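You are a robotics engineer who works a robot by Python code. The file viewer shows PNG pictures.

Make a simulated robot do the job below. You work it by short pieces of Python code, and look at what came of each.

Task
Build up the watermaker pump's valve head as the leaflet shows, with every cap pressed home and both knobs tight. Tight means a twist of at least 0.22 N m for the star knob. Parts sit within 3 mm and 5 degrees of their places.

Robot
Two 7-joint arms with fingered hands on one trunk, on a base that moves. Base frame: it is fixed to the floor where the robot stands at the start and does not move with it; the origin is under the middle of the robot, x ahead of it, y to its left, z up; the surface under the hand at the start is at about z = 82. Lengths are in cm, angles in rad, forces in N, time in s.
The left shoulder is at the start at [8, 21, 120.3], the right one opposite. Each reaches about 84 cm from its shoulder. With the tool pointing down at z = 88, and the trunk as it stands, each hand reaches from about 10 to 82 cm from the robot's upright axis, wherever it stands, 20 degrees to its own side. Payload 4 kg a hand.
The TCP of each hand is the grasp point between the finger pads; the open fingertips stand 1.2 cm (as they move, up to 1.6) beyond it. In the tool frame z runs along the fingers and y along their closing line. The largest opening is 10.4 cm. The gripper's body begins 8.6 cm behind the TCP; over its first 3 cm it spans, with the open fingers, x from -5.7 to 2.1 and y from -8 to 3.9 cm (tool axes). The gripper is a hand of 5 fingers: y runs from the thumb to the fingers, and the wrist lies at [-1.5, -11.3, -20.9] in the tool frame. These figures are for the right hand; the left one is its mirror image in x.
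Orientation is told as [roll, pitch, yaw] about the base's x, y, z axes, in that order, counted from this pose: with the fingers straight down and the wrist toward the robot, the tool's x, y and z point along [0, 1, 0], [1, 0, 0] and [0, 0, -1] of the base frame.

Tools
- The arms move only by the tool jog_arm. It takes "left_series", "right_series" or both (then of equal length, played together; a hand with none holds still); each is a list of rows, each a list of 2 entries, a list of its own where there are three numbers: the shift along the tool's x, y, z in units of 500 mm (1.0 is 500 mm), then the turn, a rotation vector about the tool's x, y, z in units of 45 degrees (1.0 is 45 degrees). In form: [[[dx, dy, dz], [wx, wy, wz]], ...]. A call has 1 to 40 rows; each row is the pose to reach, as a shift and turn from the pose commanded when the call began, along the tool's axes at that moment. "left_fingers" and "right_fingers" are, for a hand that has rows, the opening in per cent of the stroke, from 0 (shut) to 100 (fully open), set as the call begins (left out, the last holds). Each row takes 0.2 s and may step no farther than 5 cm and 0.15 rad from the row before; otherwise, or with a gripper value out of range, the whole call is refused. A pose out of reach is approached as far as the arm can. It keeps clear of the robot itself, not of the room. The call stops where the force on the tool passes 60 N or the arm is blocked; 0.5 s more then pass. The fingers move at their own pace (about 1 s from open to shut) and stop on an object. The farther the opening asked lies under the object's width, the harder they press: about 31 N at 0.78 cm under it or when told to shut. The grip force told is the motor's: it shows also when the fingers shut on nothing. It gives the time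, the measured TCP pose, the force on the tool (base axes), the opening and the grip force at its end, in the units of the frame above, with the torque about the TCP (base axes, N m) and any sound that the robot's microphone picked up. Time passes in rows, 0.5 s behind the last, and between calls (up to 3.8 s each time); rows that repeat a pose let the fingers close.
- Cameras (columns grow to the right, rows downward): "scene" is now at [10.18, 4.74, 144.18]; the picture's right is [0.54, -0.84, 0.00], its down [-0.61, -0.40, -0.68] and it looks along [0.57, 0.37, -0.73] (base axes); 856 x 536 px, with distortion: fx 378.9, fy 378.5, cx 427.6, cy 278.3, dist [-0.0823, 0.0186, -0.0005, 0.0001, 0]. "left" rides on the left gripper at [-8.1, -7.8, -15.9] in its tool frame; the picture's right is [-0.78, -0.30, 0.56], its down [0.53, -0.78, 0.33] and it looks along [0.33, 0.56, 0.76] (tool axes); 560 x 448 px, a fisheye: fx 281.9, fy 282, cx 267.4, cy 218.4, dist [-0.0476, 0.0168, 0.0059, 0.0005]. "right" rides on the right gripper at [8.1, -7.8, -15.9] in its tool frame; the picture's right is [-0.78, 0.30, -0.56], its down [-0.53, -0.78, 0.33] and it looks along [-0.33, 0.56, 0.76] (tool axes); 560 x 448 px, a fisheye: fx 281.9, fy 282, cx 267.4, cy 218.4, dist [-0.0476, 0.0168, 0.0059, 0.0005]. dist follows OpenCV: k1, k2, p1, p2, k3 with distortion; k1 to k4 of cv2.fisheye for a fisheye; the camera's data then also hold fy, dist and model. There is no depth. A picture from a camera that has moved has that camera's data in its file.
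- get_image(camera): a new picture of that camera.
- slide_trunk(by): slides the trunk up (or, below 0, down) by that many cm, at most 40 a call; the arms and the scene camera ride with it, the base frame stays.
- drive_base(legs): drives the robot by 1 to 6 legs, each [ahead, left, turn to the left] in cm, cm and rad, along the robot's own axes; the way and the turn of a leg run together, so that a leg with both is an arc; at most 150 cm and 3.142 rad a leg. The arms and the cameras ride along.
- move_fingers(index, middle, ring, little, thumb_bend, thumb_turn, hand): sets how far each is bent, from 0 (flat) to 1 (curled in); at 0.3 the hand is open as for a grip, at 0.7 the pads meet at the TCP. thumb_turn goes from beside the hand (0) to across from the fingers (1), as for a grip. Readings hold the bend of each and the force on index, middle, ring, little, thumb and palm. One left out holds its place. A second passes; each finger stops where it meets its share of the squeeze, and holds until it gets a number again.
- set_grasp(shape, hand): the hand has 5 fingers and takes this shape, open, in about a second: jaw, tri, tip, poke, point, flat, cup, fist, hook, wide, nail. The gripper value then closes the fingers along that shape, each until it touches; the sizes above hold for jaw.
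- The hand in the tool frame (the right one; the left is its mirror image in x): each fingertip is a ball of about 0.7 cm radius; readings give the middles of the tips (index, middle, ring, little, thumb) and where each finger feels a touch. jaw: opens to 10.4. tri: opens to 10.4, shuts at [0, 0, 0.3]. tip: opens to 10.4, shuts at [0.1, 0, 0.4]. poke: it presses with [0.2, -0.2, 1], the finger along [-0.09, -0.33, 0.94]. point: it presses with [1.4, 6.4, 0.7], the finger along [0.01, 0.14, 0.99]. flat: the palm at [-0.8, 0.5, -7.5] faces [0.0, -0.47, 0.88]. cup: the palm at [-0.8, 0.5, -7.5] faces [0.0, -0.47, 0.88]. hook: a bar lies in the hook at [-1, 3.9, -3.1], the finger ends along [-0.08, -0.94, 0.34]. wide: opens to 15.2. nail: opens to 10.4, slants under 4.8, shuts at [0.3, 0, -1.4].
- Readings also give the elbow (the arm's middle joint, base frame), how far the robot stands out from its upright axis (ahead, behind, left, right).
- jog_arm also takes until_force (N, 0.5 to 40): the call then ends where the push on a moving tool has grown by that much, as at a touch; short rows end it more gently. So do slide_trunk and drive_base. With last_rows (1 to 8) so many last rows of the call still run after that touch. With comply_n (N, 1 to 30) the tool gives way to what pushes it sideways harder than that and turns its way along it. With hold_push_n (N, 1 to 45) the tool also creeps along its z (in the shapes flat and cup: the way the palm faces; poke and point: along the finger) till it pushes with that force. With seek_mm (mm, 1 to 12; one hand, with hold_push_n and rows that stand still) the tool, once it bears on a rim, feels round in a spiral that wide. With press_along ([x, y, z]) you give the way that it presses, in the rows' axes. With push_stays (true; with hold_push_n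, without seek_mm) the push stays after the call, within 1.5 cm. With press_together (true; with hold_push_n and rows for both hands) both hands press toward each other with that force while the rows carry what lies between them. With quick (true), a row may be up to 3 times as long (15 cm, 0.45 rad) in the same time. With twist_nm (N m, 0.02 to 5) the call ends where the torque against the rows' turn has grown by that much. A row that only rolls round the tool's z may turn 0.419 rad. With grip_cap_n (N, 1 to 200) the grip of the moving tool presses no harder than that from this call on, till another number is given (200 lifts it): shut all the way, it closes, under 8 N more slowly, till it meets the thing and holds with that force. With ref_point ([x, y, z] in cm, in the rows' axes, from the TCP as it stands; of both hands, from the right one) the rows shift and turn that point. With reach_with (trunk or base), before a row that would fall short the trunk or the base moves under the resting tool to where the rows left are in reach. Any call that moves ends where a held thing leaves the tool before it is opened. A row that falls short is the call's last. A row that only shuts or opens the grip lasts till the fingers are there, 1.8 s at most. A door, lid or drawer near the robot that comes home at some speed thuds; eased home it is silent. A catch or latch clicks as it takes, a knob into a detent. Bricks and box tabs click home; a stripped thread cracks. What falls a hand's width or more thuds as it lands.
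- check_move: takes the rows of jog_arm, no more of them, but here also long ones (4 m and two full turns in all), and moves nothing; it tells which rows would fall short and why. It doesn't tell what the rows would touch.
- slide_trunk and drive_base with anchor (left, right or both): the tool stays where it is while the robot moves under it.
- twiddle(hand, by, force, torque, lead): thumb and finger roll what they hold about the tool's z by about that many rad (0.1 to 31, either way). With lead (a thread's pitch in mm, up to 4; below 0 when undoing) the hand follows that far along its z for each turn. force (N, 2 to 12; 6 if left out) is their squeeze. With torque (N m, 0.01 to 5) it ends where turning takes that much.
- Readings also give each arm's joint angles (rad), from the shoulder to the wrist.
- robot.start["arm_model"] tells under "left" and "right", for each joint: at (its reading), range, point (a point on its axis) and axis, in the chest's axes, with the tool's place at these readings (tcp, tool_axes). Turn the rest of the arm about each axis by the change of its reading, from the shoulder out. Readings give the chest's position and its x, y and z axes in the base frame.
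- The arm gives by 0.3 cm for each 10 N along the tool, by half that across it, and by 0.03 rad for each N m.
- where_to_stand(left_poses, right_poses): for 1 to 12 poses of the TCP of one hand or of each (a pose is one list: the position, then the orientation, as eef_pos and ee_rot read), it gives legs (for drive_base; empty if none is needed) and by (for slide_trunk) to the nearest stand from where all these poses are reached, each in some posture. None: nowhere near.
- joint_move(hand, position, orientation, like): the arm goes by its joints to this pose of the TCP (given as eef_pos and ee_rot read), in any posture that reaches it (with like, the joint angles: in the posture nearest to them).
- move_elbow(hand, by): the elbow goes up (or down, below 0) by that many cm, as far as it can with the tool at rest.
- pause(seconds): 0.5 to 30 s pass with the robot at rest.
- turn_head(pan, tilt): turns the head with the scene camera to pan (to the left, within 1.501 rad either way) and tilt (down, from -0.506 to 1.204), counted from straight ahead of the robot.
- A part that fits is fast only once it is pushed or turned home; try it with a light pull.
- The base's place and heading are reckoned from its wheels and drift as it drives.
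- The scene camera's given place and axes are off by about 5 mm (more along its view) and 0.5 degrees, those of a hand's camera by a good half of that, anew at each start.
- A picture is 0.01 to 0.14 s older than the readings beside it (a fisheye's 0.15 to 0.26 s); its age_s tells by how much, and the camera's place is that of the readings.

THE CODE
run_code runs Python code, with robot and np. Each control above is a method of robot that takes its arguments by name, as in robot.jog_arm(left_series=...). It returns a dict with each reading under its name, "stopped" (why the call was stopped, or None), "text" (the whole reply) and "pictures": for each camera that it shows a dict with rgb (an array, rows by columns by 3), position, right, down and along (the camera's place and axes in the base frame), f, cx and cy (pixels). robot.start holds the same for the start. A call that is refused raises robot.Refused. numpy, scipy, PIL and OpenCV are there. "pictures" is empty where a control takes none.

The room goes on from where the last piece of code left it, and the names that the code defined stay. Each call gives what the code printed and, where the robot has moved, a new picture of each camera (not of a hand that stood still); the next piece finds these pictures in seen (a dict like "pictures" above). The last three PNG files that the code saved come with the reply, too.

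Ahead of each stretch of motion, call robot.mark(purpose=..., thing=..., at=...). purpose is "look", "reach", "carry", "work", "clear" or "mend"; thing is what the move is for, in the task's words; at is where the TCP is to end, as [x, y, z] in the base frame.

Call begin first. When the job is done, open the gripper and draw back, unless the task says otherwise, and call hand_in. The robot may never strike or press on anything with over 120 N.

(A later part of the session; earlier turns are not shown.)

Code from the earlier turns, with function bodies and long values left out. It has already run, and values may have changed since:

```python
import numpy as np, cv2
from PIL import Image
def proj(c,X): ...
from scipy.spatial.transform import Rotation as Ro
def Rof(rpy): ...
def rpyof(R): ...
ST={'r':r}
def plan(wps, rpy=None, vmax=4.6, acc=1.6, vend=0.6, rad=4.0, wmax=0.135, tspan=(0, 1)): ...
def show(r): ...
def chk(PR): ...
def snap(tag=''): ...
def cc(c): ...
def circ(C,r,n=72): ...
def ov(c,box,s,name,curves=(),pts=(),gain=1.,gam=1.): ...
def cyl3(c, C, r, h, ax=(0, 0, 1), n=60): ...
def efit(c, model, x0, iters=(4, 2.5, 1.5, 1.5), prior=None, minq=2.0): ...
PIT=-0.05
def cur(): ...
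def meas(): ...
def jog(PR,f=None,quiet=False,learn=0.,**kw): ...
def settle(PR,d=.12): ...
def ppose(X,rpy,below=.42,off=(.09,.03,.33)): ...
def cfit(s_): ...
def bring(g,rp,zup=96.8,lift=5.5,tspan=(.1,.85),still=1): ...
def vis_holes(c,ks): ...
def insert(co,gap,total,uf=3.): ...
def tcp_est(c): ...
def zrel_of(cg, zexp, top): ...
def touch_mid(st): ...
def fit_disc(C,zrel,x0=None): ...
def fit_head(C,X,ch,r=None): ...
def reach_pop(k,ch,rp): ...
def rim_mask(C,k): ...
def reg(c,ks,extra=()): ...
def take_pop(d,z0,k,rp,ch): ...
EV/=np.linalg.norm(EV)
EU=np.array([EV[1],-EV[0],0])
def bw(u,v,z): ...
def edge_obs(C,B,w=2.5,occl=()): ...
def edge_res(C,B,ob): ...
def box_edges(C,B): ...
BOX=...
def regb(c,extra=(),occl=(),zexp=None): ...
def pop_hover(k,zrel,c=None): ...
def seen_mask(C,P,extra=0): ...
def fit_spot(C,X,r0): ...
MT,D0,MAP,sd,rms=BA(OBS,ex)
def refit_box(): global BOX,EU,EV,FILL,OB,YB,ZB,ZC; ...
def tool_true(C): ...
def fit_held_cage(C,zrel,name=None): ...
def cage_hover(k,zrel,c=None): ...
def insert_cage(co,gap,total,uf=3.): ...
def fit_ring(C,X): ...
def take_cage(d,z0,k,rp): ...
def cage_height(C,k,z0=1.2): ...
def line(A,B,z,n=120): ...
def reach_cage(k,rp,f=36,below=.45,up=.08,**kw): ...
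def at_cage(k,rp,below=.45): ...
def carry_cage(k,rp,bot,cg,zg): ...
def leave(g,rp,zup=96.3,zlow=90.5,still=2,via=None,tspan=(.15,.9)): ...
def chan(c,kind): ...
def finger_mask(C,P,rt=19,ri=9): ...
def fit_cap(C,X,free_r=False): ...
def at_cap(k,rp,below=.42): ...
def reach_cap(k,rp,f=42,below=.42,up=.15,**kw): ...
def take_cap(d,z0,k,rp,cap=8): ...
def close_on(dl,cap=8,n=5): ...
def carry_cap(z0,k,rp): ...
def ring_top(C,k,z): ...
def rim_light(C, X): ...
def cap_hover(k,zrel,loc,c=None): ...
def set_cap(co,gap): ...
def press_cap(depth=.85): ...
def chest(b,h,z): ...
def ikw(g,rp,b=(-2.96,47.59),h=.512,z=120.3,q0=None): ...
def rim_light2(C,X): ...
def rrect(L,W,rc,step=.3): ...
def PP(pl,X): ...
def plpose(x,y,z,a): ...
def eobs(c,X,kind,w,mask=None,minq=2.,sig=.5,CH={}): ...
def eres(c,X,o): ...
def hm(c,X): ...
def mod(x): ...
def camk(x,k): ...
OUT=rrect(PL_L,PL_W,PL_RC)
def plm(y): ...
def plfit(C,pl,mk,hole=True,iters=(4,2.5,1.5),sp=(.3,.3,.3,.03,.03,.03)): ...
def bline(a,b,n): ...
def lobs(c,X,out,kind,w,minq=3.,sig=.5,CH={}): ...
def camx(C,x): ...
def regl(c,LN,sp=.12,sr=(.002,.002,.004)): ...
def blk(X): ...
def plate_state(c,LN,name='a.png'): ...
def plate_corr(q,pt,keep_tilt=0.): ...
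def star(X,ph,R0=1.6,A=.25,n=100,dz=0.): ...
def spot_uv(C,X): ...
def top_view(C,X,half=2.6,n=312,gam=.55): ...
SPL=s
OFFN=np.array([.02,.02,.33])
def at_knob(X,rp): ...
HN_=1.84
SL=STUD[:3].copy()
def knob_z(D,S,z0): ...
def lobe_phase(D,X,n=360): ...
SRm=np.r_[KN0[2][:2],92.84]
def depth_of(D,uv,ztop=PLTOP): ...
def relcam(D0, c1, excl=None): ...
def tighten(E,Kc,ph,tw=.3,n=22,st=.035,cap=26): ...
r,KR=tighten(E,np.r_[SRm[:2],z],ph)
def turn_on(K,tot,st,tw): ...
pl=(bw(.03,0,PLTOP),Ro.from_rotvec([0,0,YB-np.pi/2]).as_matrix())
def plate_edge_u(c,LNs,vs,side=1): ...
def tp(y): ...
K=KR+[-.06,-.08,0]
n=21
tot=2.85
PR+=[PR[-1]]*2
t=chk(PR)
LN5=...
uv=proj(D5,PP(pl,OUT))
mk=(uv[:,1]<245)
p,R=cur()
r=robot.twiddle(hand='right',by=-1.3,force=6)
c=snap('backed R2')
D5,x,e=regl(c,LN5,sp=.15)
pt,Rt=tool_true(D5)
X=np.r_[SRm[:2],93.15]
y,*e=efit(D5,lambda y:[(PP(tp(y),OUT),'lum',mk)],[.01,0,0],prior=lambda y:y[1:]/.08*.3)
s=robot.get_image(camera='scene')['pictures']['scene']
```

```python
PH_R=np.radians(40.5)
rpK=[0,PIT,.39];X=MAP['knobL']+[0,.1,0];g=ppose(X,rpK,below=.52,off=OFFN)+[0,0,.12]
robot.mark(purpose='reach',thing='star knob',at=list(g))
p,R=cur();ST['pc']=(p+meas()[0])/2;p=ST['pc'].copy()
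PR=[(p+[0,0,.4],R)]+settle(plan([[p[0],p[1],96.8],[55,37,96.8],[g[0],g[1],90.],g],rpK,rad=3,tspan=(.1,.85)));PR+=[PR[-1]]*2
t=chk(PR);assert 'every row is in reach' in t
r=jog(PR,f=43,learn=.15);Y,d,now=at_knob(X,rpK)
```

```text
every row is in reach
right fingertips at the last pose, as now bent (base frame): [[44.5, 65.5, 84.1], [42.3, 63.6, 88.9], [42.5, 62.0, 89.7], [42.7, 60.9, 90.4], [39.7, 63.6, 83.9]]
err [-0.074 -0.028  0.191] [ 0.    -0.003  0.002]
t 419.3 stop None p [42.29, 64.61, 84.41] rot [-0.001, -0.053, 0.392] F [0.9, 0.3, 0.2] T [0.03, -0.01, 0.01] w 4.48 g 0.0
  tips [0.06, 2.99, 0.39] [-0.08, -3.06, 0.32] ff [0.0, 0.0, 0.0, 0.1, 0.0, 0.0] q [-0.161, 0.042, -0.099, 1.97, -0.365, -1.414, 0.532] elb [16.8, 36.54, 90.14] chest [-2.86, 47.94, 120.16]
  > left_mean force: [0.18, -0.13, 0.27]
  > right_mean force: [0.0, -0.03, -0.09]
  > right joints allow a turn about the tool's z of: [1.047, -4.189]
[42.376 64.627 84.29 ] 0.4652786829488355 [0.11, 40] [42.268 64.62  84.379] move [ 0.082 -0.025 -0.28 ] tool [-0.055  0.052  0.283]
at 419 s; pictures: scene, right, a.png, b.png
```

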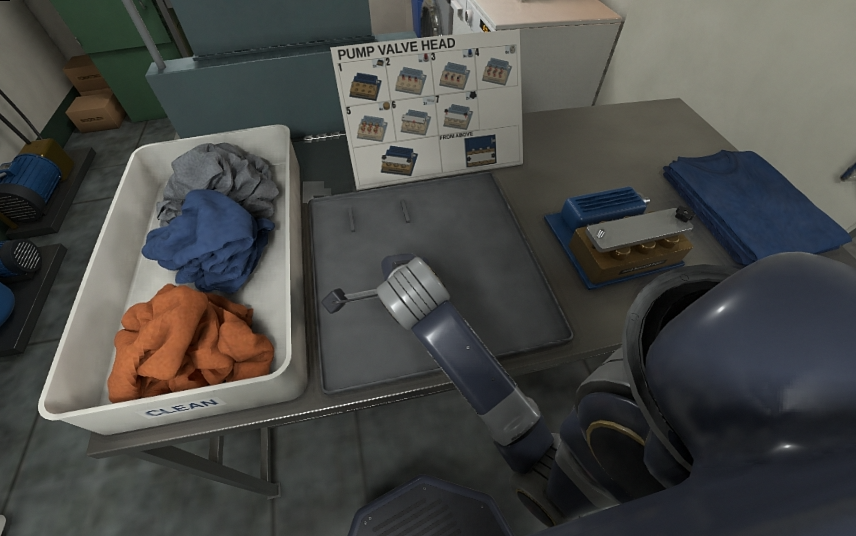

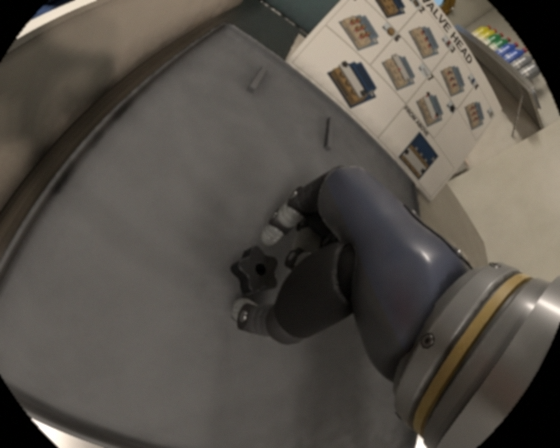

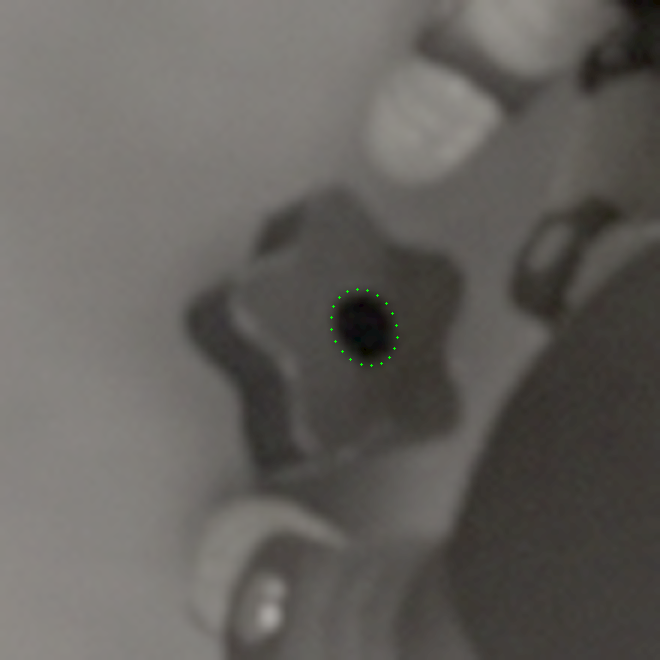

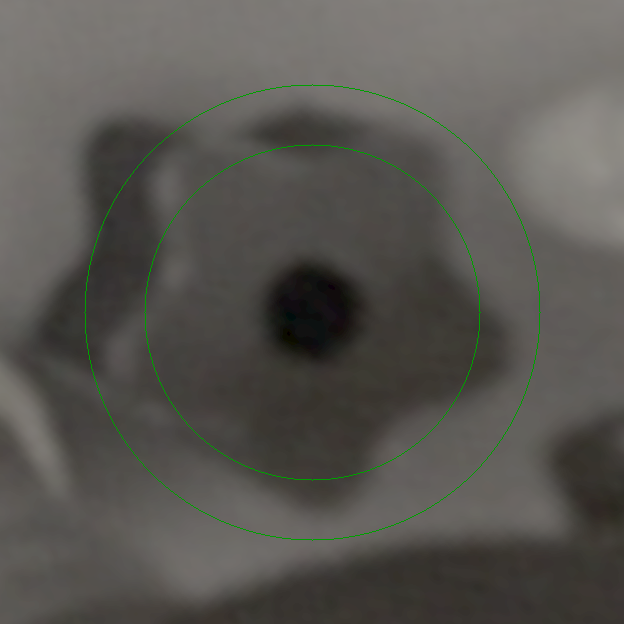

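```python
SFLAT=robot.get_image(camera='scene')['pictures']['scene']
r=close_on(d+Rof(rpK)@[0,-.15,0]+[0,0,-.02],cap=8,n=4)
cg=snap('grip knob');Cg=cc(cg);pg,Rg=tool_true(Cg);zrel,zg=zrel_of(cg,84.08,84.29)
X=pg+Rg@[0,.2,-.2];X[2]=Cg['position'][2]-zrel;Y,r_,e=fit_spot(Cg,X,.46);l0=Rg.T@(Y-pg);print(l0,r_,e,touch_mid(r))
ov(Cg,(200,215,310,325),6,'b.png',curves=[circ(Y,.46,20)],gam=.55)
assert r['right_grasp_force']>1.5 and np.linalg.norm(l0[:2])<.5
rp=[0,PIT,.42];g=SL+[.07,.15,0]+[0,0,1.2+HN_]-Rof(rp)@l0;print(g)
robot.mark(purpose='carry',thing='star knob',at=[g[0],g[1],93.55])
p,R=cur()
PR=[(p+[0,0,.05],R)]+settle(plan([p+[0,0,6.],[g[0]-2.5,g[1]+5,97.2],[g[0],g[1],97.2],g],rp,rad=3,tspan=(.1,.85)));PR+=[PR[-1]]*2
t=chk(PR);assert 'every row is in reach' in t
r=jog(PR,learn=.15);c=snap('knob over L');C=cc(c);pt,Rt=tool_true(C)
ov(C,(170,200,320,360),6,'a.png',curves=[cyl3(C,SL+[.07,.15,0],.385,1.6),circ(pt+Rt@l0,.46,20)],gam=.55);
```

```text
err [-0.09  -0.161  0.103] [-0.002 -0.003  0.002]
t 420.5 stop None p [42.18, 64.38, 84.11] rot [-0.003, -0.053, 0.392] F [-0.5, 0.4, -0.5] T [0.0, 0.02, 0.0] w 2.9 g 8.0
  tips [-0.07, 1.9, 0.37] [0.05, -2.3, 0.27] ff [4.5, 0.1, 0.0, 0.1, 4.7, 0.1] q [-0.161, 0.033, -0.099, 1.967, -0.367, -1.401, 0.536] elb [16.41, 36.46, 90.06] chest [-2.85, 47.94, 120.16]
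  > left_mean force: [0.0, -0.05, 0.1]
  > right_mean force: [0.05, 0.33, -0.1]
  > right_touch: [[0.08, 1.46, 0.41], -, -, -, [0.02, -1.71, 0.29]]
  > right joints allow a turn about the tool's z of: [1.047, -4.189]
tcp z [84.14 84.11 84.08]
[ 0.055  0.218 -0.177] 0.47084262778092184 [0.11, 40] [ 0.05  -0.125  0.35 ]
[59.325 30.496 95.695]
every row is in reach
right fingertips at the last pose, as now bent (base frame): [[61.1, 31.3, 95.4], [59.1, 29.4, 100.6], [59.5, 27.8, 101.3], [59.8, 26.7, 101.9], [57.2, 29.5, 95.3]]
err [ 0.135 -0.096  0.075] [-0.003 -0.001 -0.004]
t 424.5 stop None p [59.46, 30.4, 95.77] rot [-0.003, -0.05, 0.416] F [0.4, -0.2, 0.4] T [0.01, -0.02, 0.03] w 2.55 g 8.0
  tips [0.07, 1.97, 0.37] [0.16, -2.2, 0.32] ff [7.2, 0.1, 0.1, 0.0, 6.9, 0.0] q [0.764, 0.604, 0.456, 1.785, 0.29, -1.869, -0.752] elb [32.49, 37.45, 94.67] chest [-2.78, 47.81, 120.1]
  > left_mean force: [0.01, 0.05, 0.05]
  > right_mean force: [0.14, 0.33, -0.35]
  > right_touch: [[-0.08, 1.64, 0.35], -, -, -, [0.12, -1.55, 0.33]]
  > right joints allow a turn about the tool's z of: [4.014, -2.967]
at 425 s; pictures: scene, right, b.png, a.png
```

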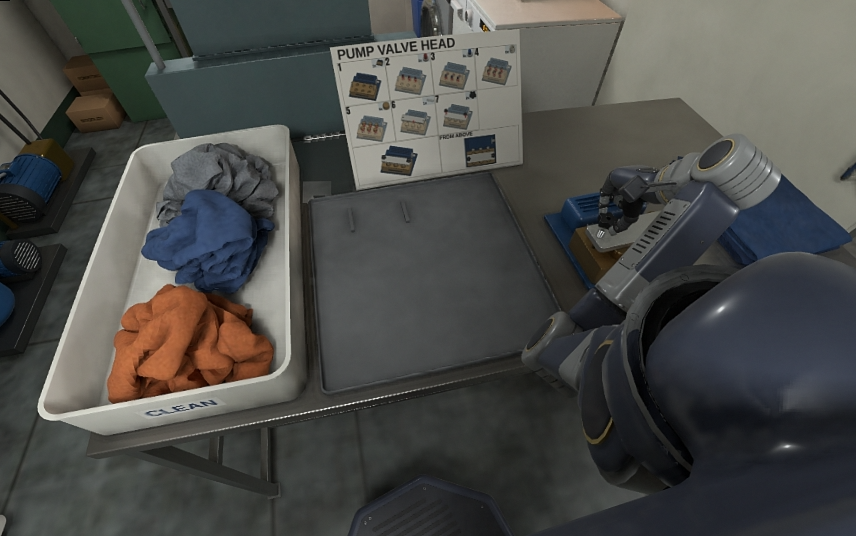

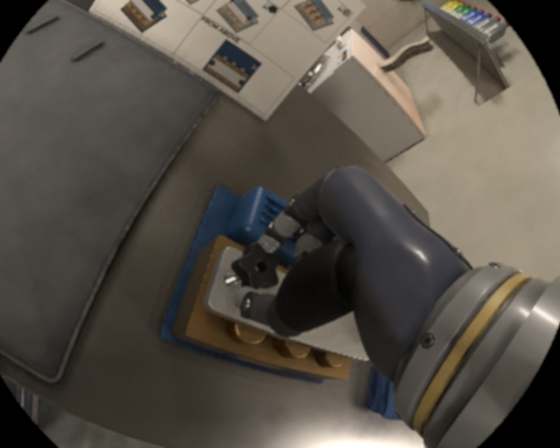

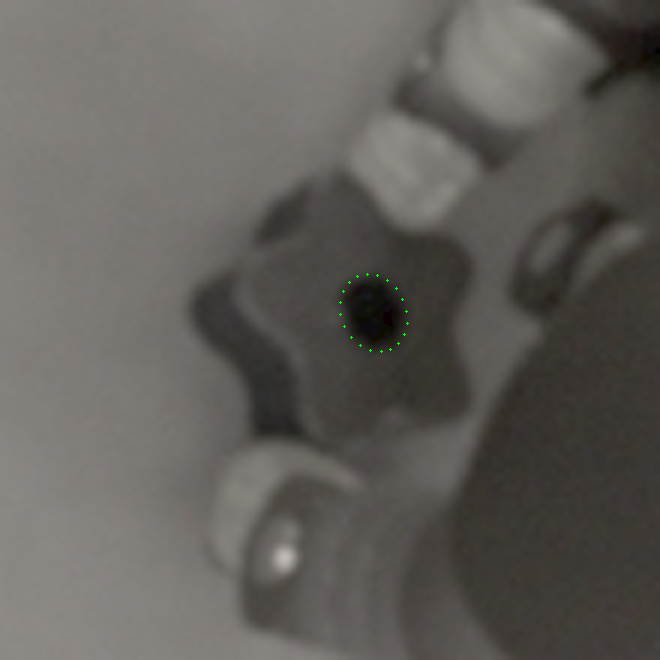

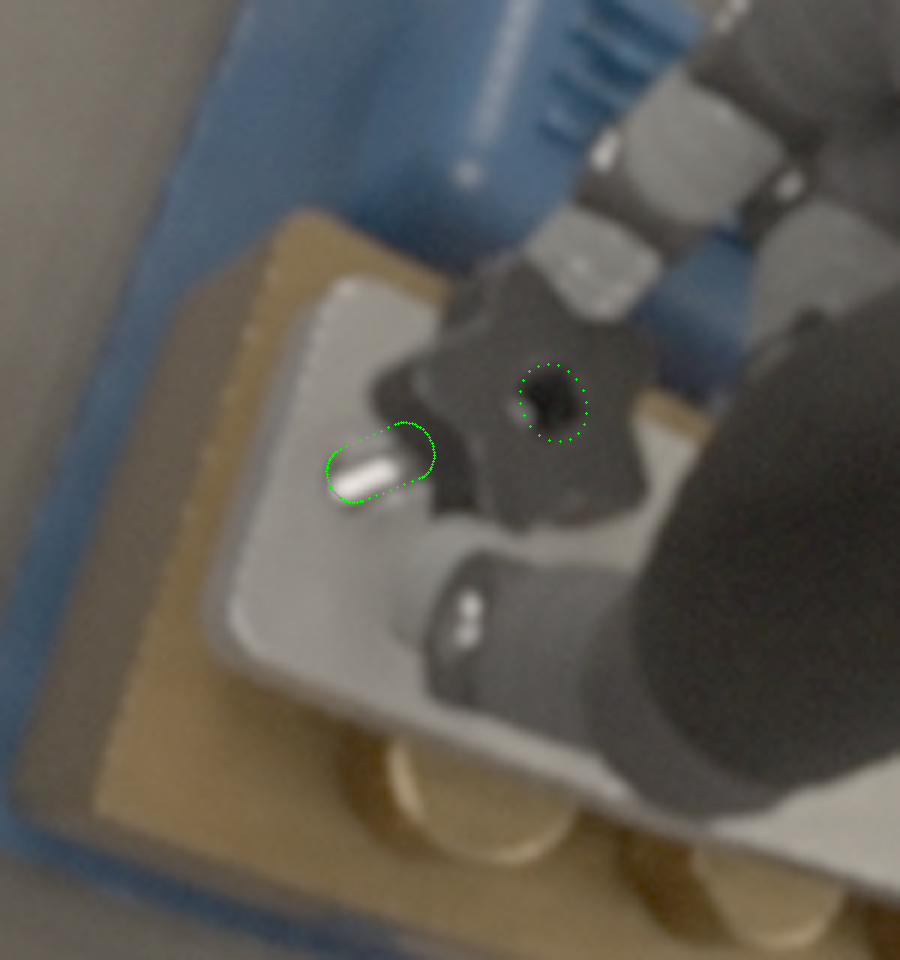

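```python
LN6=[(bline((BOX[0],10.2),(BOX[0],-10.),50),-EU),(bline((-4.9,BOX[3]),(4.9,BOX[3]),25),EV),(bline((BOX[1],10.2),(BOX[1],8.3),6),EU)]
D,x,e=regl(c,LN6,sp=.15);pt,Rt=tool_true(D);print(x,e,pt,rpyof(Rt))
X=pt+Rt@l0;X[2]=D['position'][2]-zrel;Yk,r_,e=fit_spot(D,X,.44);print('knob',blk(Yk),'pred',blk(X),r_,e,'stud',blk(SL))
a=ov(D,(215,245,290,300),12,None,curves=[cyl3(D,SL,.385,1.6),circ(Yk,.46,20)],gam=.6);b=ov(Cg,(215,245,290,300),12,None,curves=[circ(Y,.46,20)],gam=.5)
Image.fromarray(np.vstack([a,b])).save('a.png')
```

```text
[ 0.016  0.013 -0.069  0.     0.    -0.006] [(50, 0.1), (25, 0.2), (6, 0.09)] [59.326 30.285 95.78 ] [-0.001 -0.05   0.411]
knob [ 0.056  9.336 95.991] pred [ 0.06   9.279 95.991] 0.410724941709243 [0.15, 40] stud [ 0.025  9.368 92.843]
at 425 s; pictures: a.png
```

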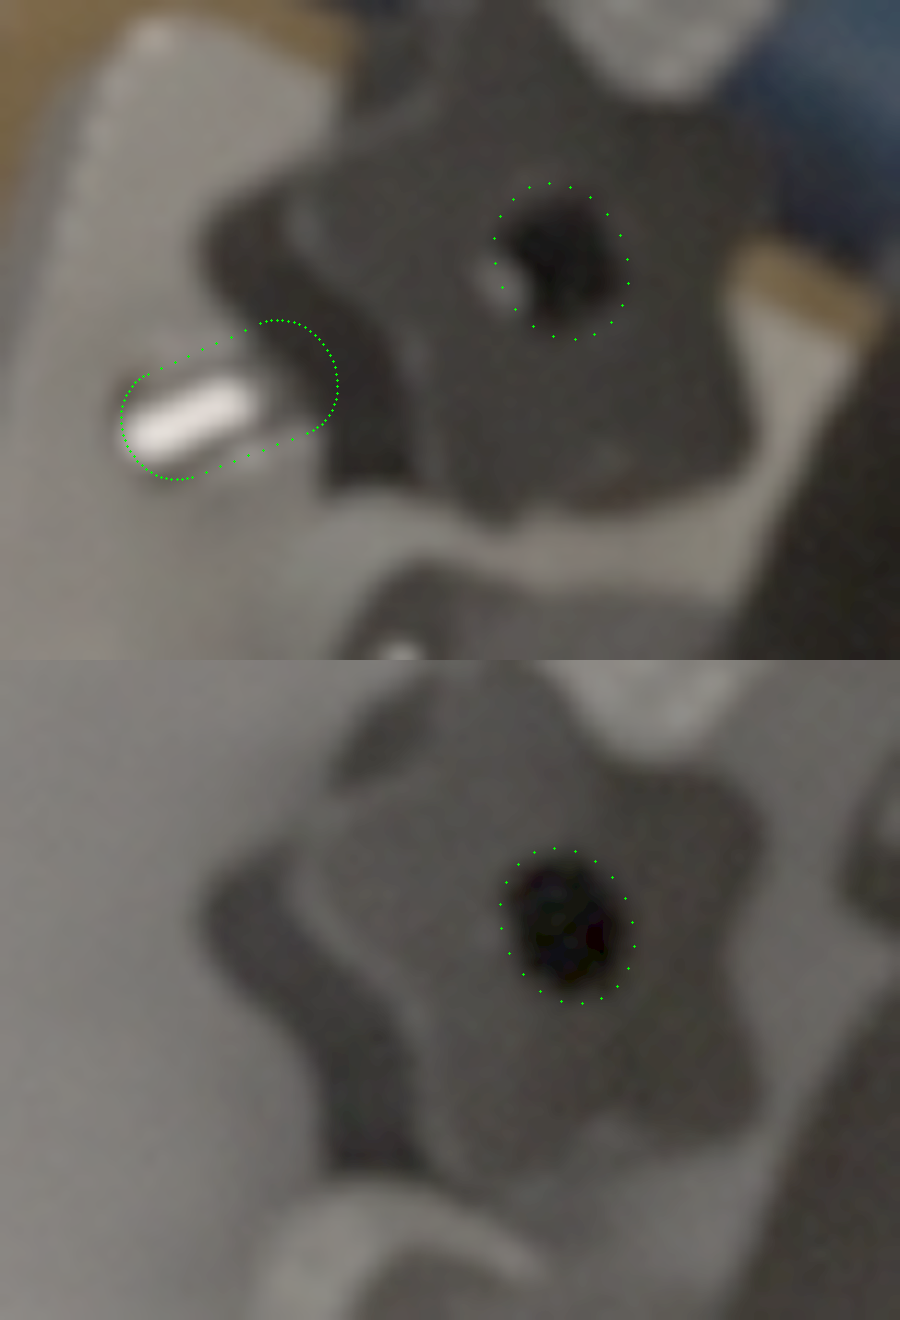

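```python
p,R=cur();dp=EU*(-.03)+EV*.04;gap=Yk[2]-HN_-92.84;z_h=meas()[0][2]
ds=[.4,.8,gap-.15,gap,gap+.15,gap+.35,gap+.6,gap+.8,gap+.95,gap+1.1,gap+1.25,gap+1.4]
r=jog([(p+dp+[0,0,-d_],R) for d_ in ds],until_force=1.8);print(gap,z_h-meas()[0][2],r.get('right_touch'))
c=snap('knob on L');D,x,e=regl(c,LN6,sp=.15);pt,Rt=tool_true(D);print(x,e,pt,rpyof(Rt))
X=pt+Rt@l0;X[2]=D['position'][2]-zrel;Yk,r_,e=fit_spot(D,X,.44);print('knob',blk(Yk),'pred',blk(X),r_,e,np.degrees(lobe_phase(D,Yk)))
ov(D,(170,200,320,360),6,'a.png',curves=[cyl3(D,SL,.385,1.6),circ(Yk,.46,20)],gam=.55);
```

```text
t 427.3 stop stopped in row 12 (right hand): the force on the tool changed by as much as was asked; the commanded pose now lies on the row's line, as far along as the tool got p [59.29, 30.39, 93.48] rot [-0.003, -0.05, 0.416] F [0.4, 1.5, 0.0] T [0.04, -0.01, 0.01] w 2.69 g 7.8
  tips [0.07, 1.97, 0.37] [0.02, -2.24, 0.22] ff [8.4, 0.0, 0.0, 0.0, 6.7, 0.1] q [0.754, 0.541, 0.466, 1.778, 0.309, -1.803, -0.771] elb [30.78, 37.43, 93.48] chest [-2.77, 47.83, 120.1]
  > right_touch: [[-0.02, 1.54, 0.36], -, -, -, [0.04, -1.6, 0.28]]
  > right joints allow a turn about the tool's z of: [4.014, -2.967]
  > stopped in row 12 (right hand): the force on the tool changed by as much as was asked; the commanded pose now lies on the row's line, as far along as the tool got
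1.3110582176370258 2.289999999999992 [[-0.02, 1.54, 0.36], None, None, None, [0.04, -1.6, 0.28]]
[-0.02  -0.103 -0.11  -0.     0.    -0.001] [(50, 0.1), (25, 0.3), (6, 0.17)] [59.251 30.309 93.479] [-0.002 -0.051  0.415]
knob [-0.008  9.364 93.67 ] pred [ 0.004  9.336 93.67 ] 0.42229233219814755 [0.15, 40] 58.573394091813626
at 427 s; pictures: scene, right, a.png
```

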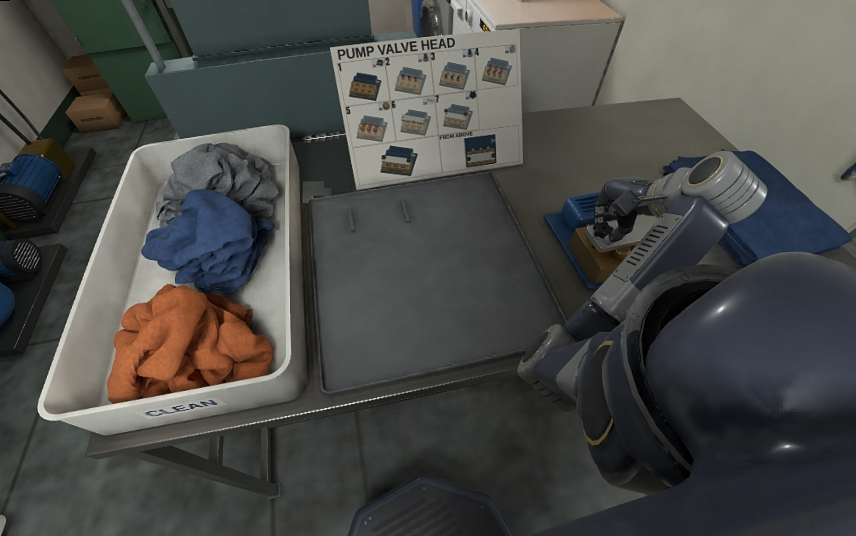

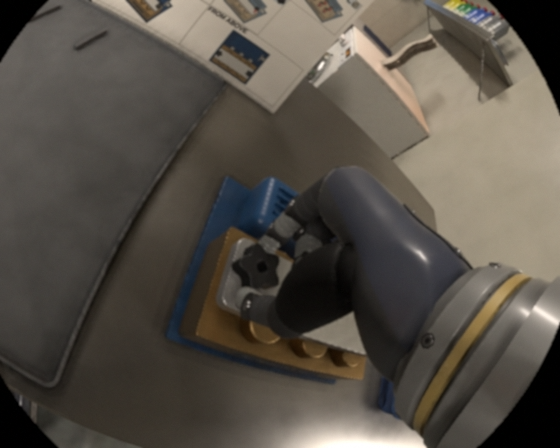

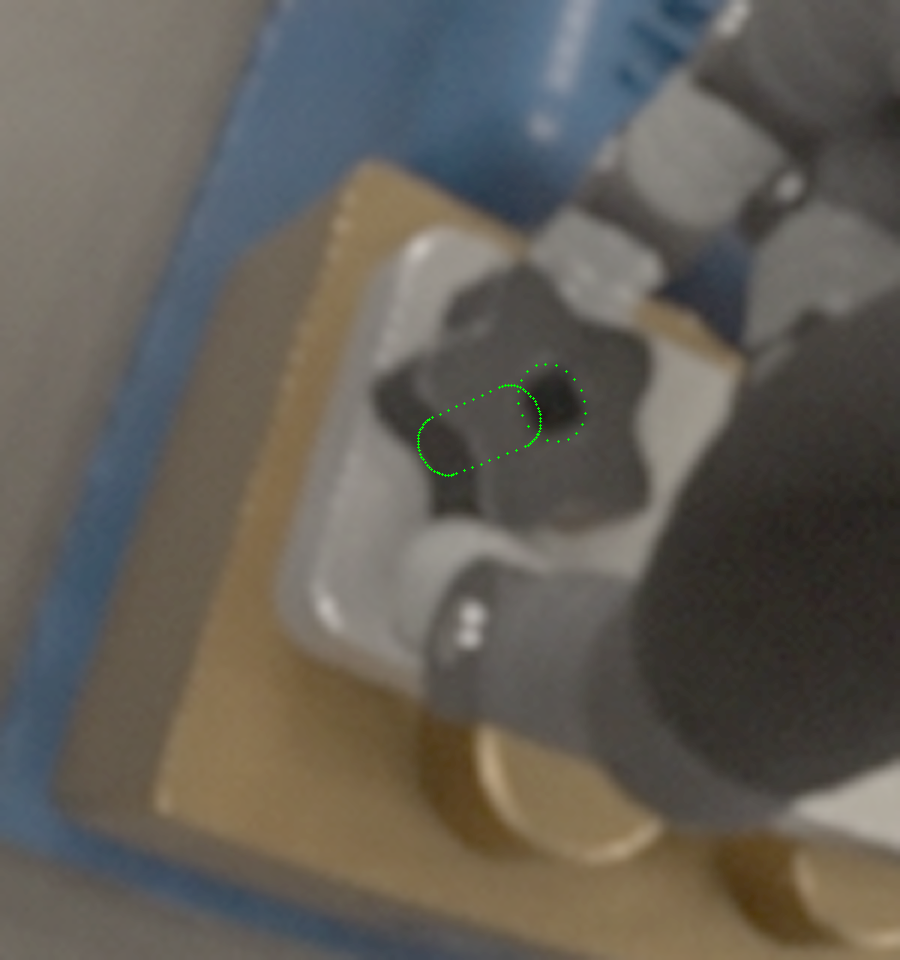

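```python
robot.mark(purpose='work',thing='star knob',at=[59.3,30.4,92.9])
DL0=dict(D);DL0['src']=c;SLm=np.r_[Yk[:2],92.84]
r=robot.twiddle(hand='right',by=24,force=6,torque=.1,lead=1.7);ST['r']=r;show(r);ST['pc']=meas()[0]
c=snap('twiddled L');D,x,e=regl(c,LN6,sp=.15);pt,Rt=tool_true(D);print(x,e,pt)
z,res=knob_z(D,SLm,93.15);print(z,res,np.degrees(lobe_phase(D,np.r_[SLm[:2],z])))
ov(D,(170,200,380,390),5,'a.png',curves=[cyl3(D,SL,.385,1.6),PP(pl,OUT)],gam=.55);
```

```text
t 486.6 stop None p [59.48, 30.55, 92.91] rot [-0.001, -0.05, 0.421] F [-0.6, 0.1, -0.1] T [0.02, 0.01, 0.01] w 3.77 g 0.1
  tips [-0.09, 2.42, 0.31] [0.03, -2.67, 0.18] ff [0.0, 0.0, 0.1, 0.0, 0.0, 0.1] q [0.75, 0.529, 0.468, 1.77, 0.312, -1.787, -0.777] elb [30.26, 37.42, 93.52] chest [-2.79, 47.8, 120.11]
  > fingers rolled: 20.42
  > strokes: 30
[-0.022 -0.131  0.024 -0.    -0.    -0.002] [(50, 0.2), (25, 0.12), (6, 0.0)] [59.302 30.37  92.891]
93.185 [-0.03 -0.08] 51.56143348165076
at 487 s; pictures: scene, right, a.png
```

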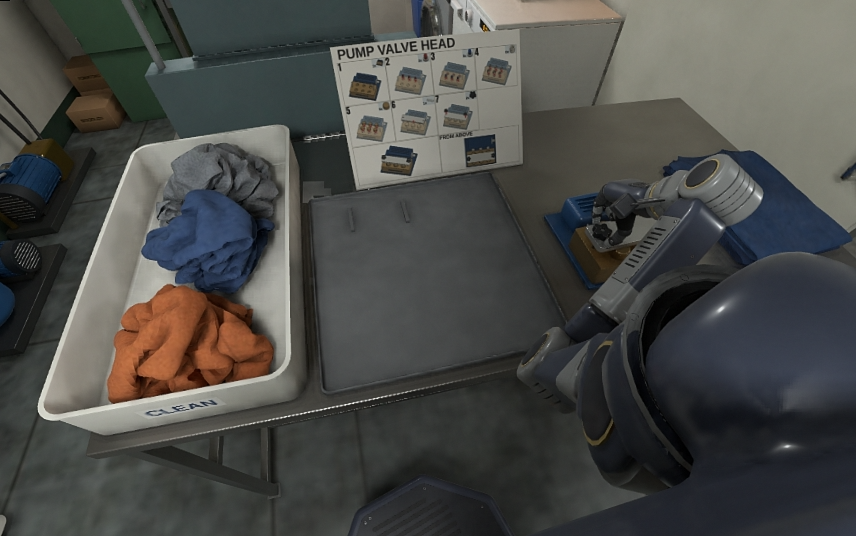

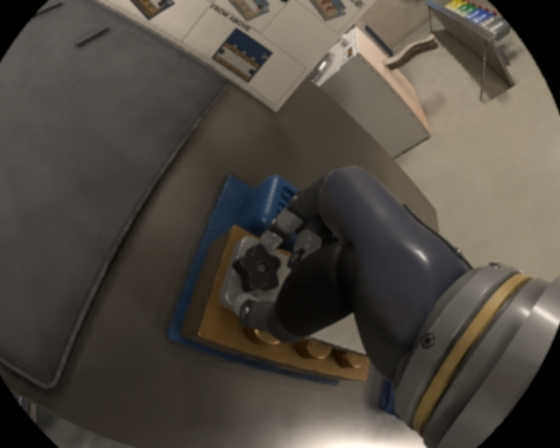

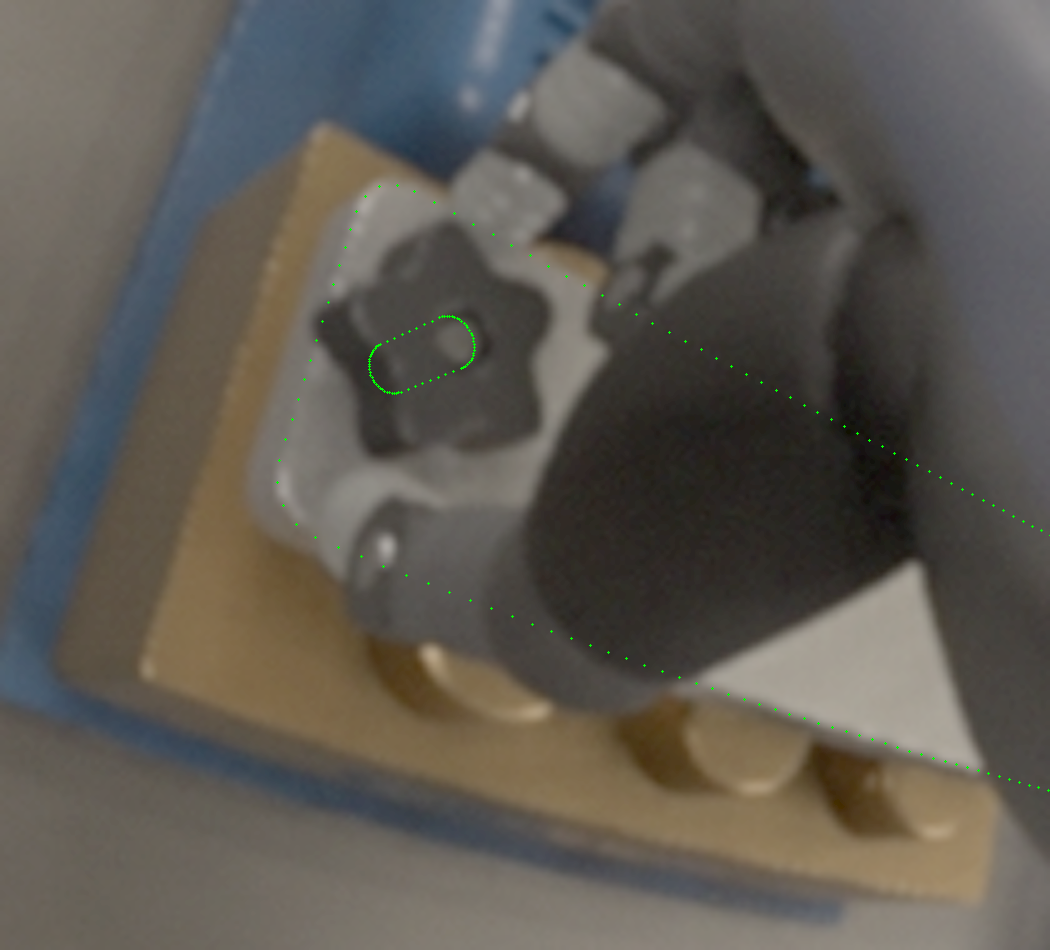

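```python
ph=lobe_phase(D,np.r_[SLm[:2],z]);r,KL=tighten(D,np.r_[SLm[:2],z],ph,tw=.26,n=36,st=.06)
c=snap('tight L');C=cc(c);pt,Rt=tool_true(C);X=pt+Rt@[0,.2,-.22]
Image.fromarray(top_view(C,X,n=520)).save('a.png');print(np.degrees(lobe_phase(C,X)))
```

```text
knob in tool [ 0.046  0.138 -0.288] da -0.14642760216805895 lobe False move [-0.108  0.015  0.054]
t 497.9 stop stopped in row 37 (right hand): the torque grew by the amount asked; the commanded pose is now the measured one p [59.55, 30.82, 92.84] rot [-0.004, -0.05, -1.637] F [0.9, 1.6, -0.2] T [0.04, 0.02, 0.23] w 2.41 g 26.2
  tips [0.06, 1.83, 0.48] [-0.08, -2.04, 0.27] ff [27.8, 0.1, 0.0, 0.0, 26.0, 0.0] q [0.23, 0.759, 0.539, 1.428, -1.161, -1.913, 1.187] elb [33.84, 47.27, 97.25] chest [-2.76, 47.92, 120.21]
  > right_touch: [[0.02, 1.6, 0.4], -, -, -, [0.07, -1.58, 0.28]]
  > right joints allow a turn about the tool's z of: [1.745, -5.061]
  > heard: pop, pop
  > stopped in row 37 (right hand): the torque grew by the amount asked; the commanded pose is now the measured one
turned 1.9099723980818488
23.710926866511333
at 498 s; pictures: scene, right, a.png
```

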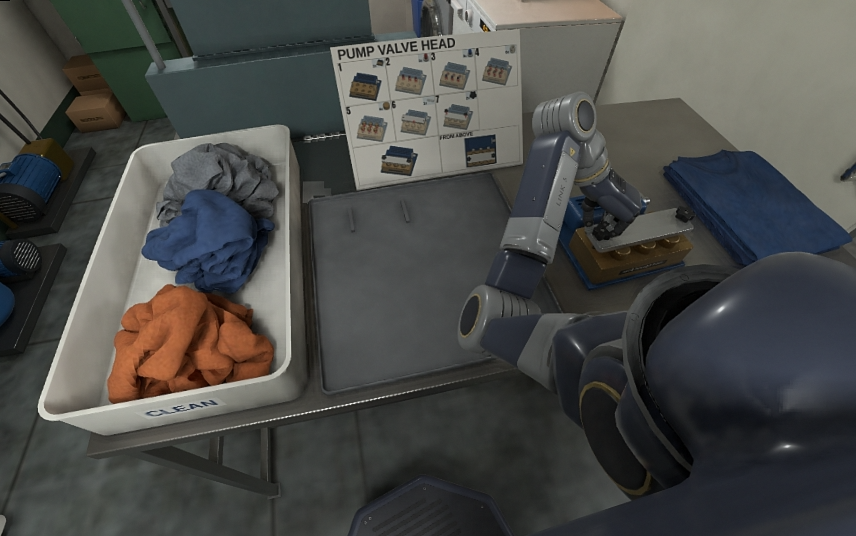

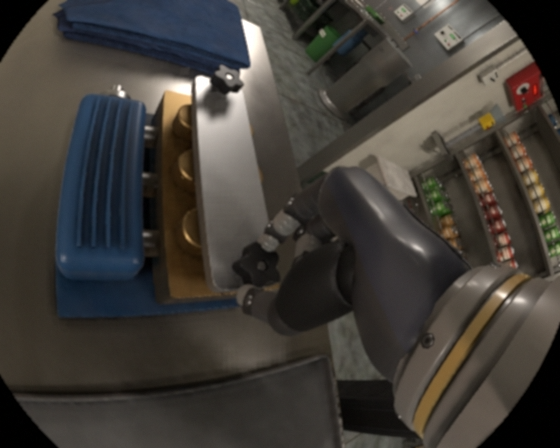

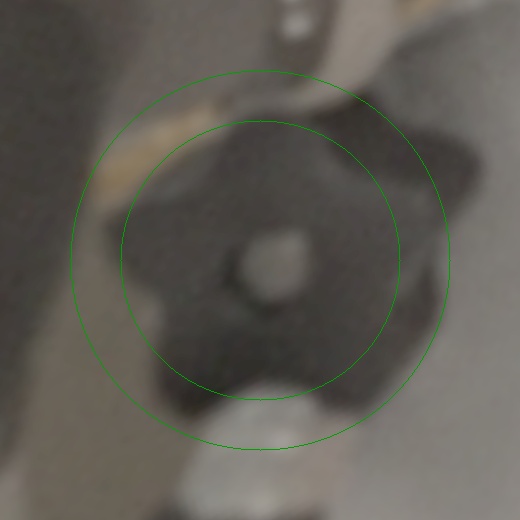

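```python
LN7=[(bline((BOX[1],10.2),(BOX[1],-10.),50),EU),(bline((4.9,BOX[3]),(1.5,BOX[3]),10),EV),(bline((4.9,BOX[2]),(2.5,BOX[2]),6),-EV)]
D7,x,e=regl(c,LN7,sp=.15);print(x,e,tool_true(D7)[0])
ov(D7,(135,55,300,325),4.5,'a.png',curves=[PP(pl,OUT)]+[circ(MAP[k]+[0,0,1.76],1.6,30) for k in('hB1','hB2','hB3')]+[l for l,_ in LN7],gam=.55)
ov(D7,(135,55,300,325),4.5,'c.png',gam=.5)
s=robot.get_image(camera='scene')['pictures']['scene'];SPOP=s
Image.fromarray(np.vstack([ov(S_,(570,195,710,275),9,None,gam=.7) for S_ in(SFLAT,s)])).save('b.png')
```

```text
[-0.193 -0.107 -0.05   0.     0.001 -0.002] [(50, 0.1), (10, 0.15), (6, 0.3)] [59.312 30.733 92.839]
at 498 s; pictures: a.png, c.png, b.png
```

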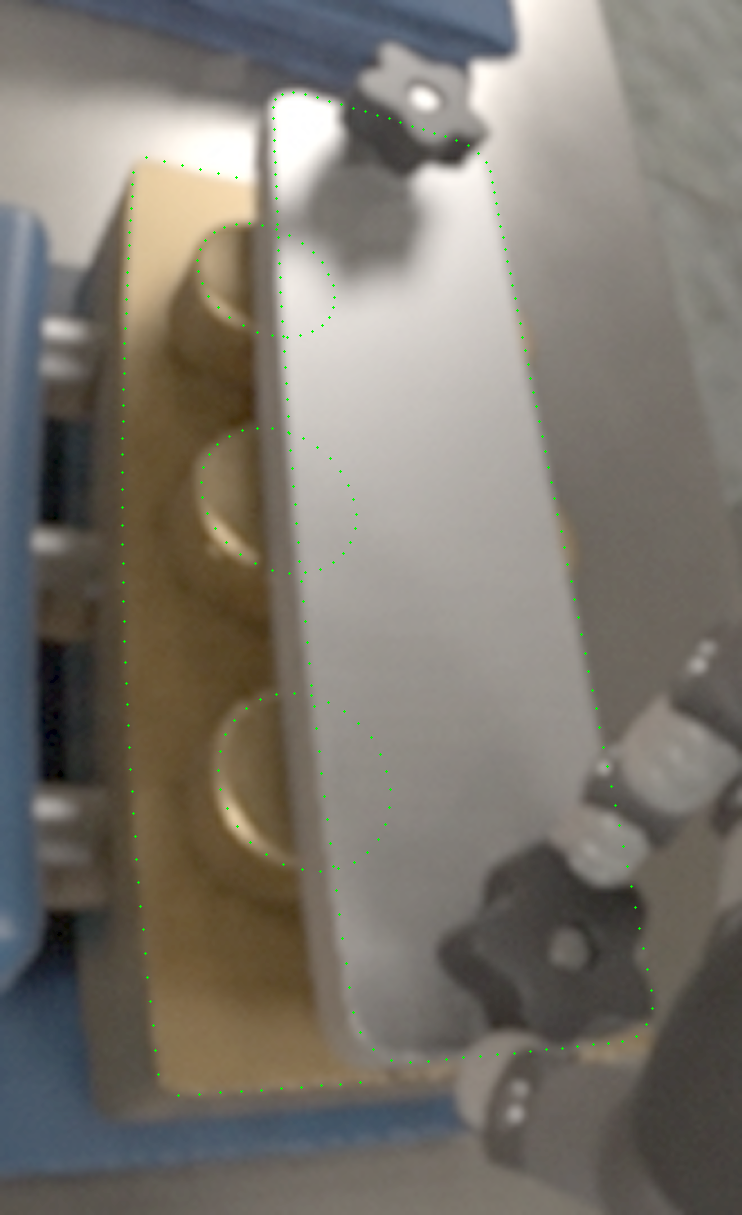

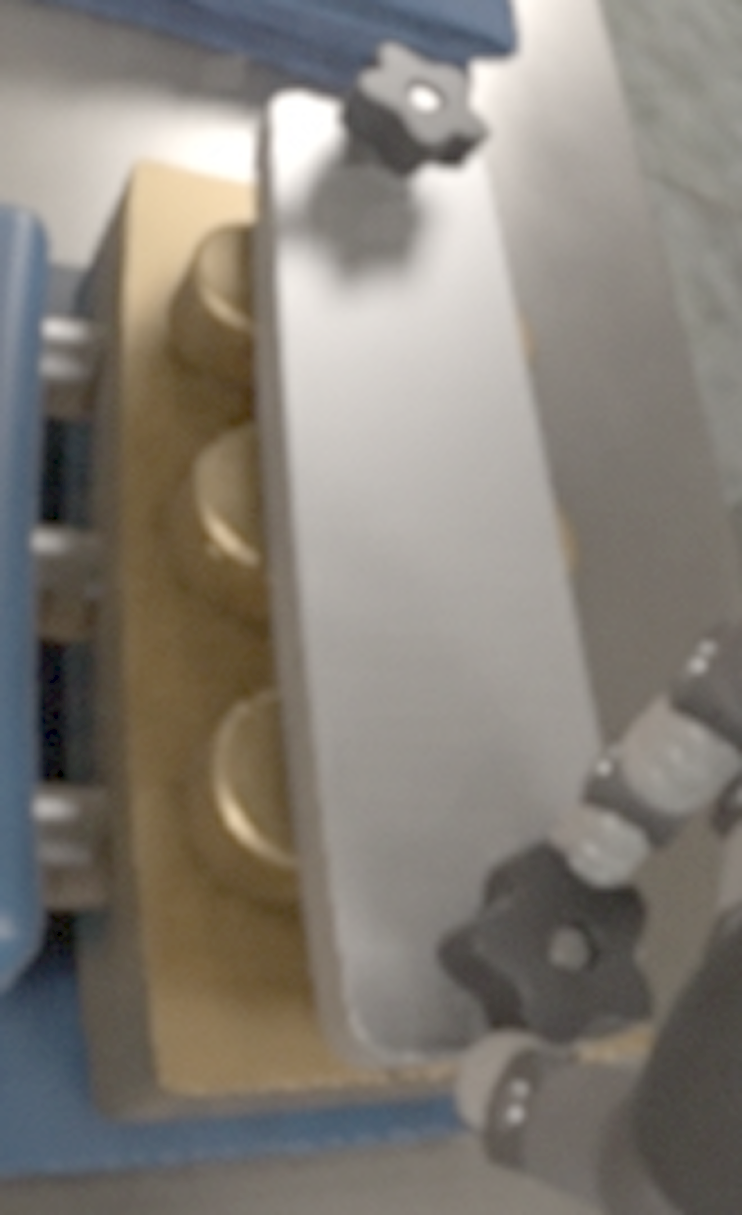

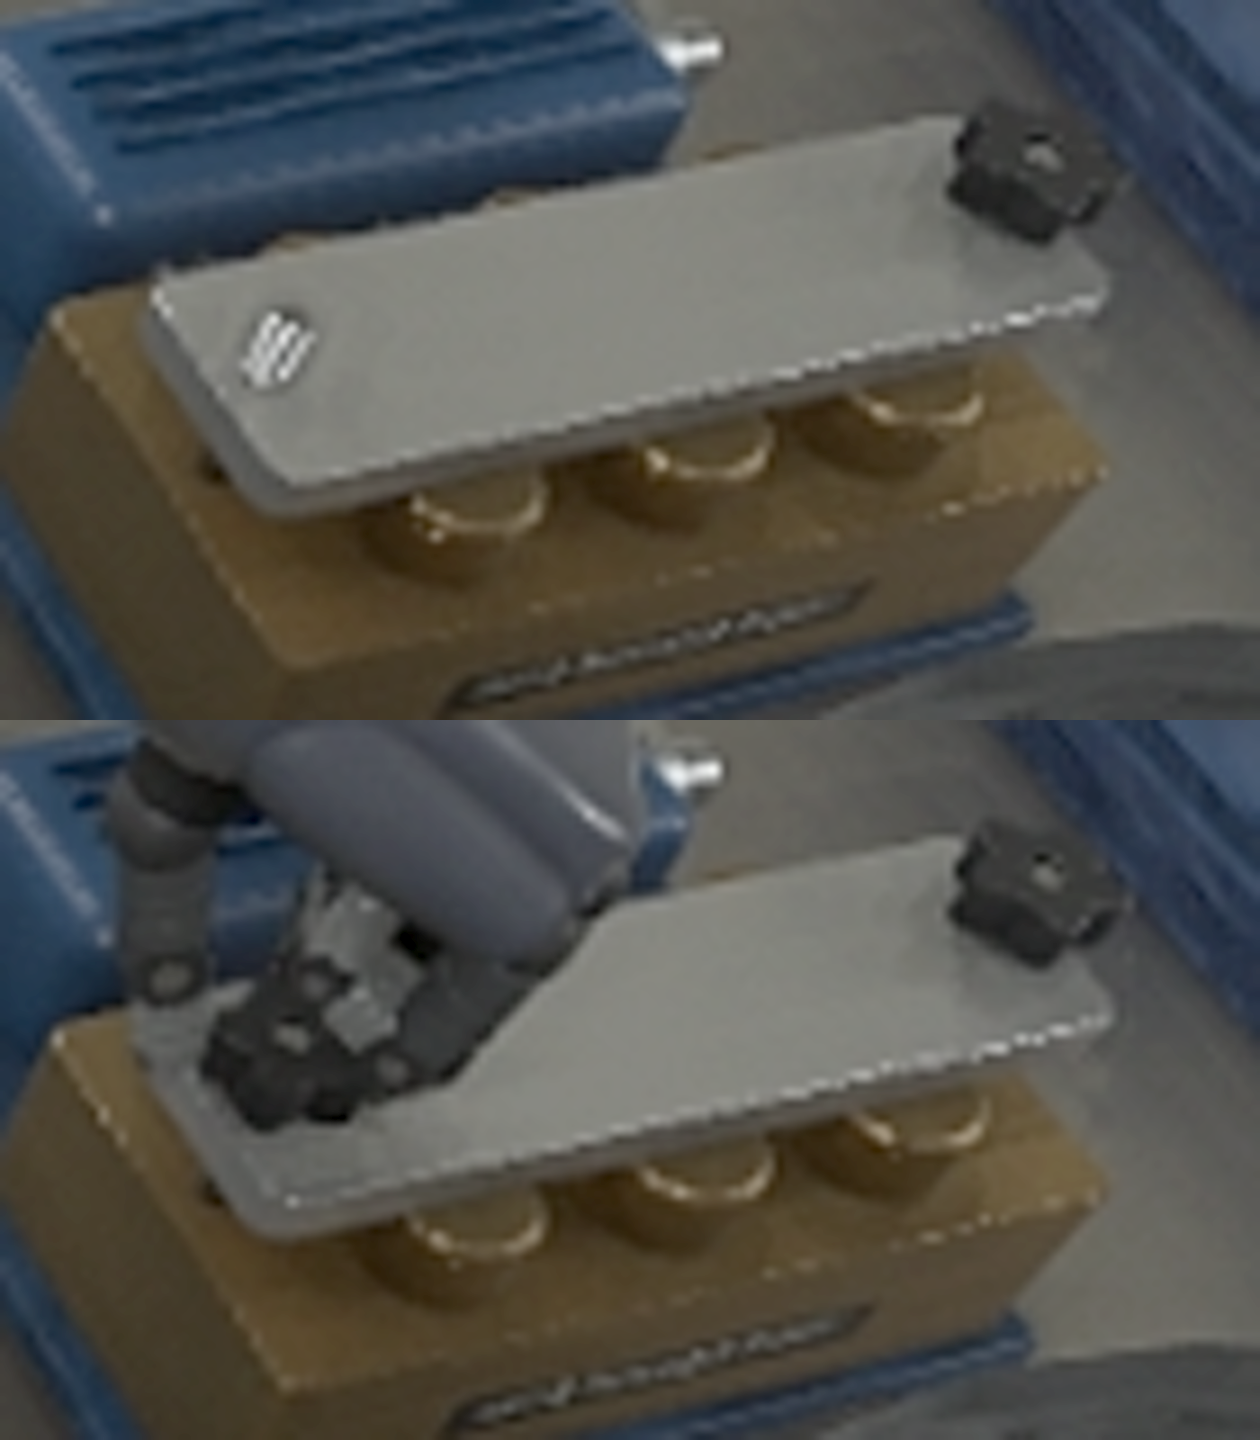

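```python
print(ST['r']['text'][-700:])
g_=robot.get_image(camera='right');print({k:v for k,v in g_.items() if k!='pictures'})
r=robot.pause(seconds=2);ST['r']=r;show(r)
```

```text
-6.58], [-3.69, -0.63, -6.94], [-0.08, -2.04, 0.27]]
right_touch: [[0.02, 1.6, 0.4], -, -, -, [0.07, -1.58, 0.28]]
right_joint angles: [0.23, 0.759, 0.539, 1.428, -1.161, -1.913, 1.187]
right_elbow: [33.84, 47.27, 97.25]
right joints allow a turn about the tool's z of: [1.745, -5.061]
trunk travel left (down, up): [-57.7, 26.3]
robot x, y, heading: [-3.05, 47.91, 0.718]
stands out: [49.4, 27.0, 54.3, 57.7]
chest position: [-2.76, 47.92, 120.21]
chest axes: [[0.7529, 0.6582, -0.0021], [-0.6582, 0.7529, -0.0005], [0.0012, 0.0018, 1.0]]
head pan, tilt: [-0.501, 0.949]
heard: pop, pop
stopped in row 37 (right hand): the torque grew by the amount asked; the commanded pose is now the measured one
{'stopped': None, 'text': 'taken', 'taken': ''}
t 499.9 stop None p [59.55, 30.83, 92.84] rot [-0.006, -0.05, -1.637] F [0.5, 1.6, 0.8] T [0.03, 0.03, 0.27] w 2.41 g 26.2
  tips [0.06, 1.99, 0.34] [-0.08, -2.04, 0.27] ff [28.0, 0.2, 0.1, 0.0, 25.8, 0.0] q [0.23, 0.759, 0.539, 1.428, -1.161, -1.913, 1.187] elb [33.84, 47.27, 97.25] chest [-2.75, 47.92, 120.21]
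  > left_mean force: [-0.38, -0.05, -0.07]
  > right_mean force: [0.98, 0.95, 0.24]
  > right_touch: [[-0.02, 1.6, 0.43], -, -, -, [0.07, -1.6, 0.24]]
at 500 s; pictures: scene
```

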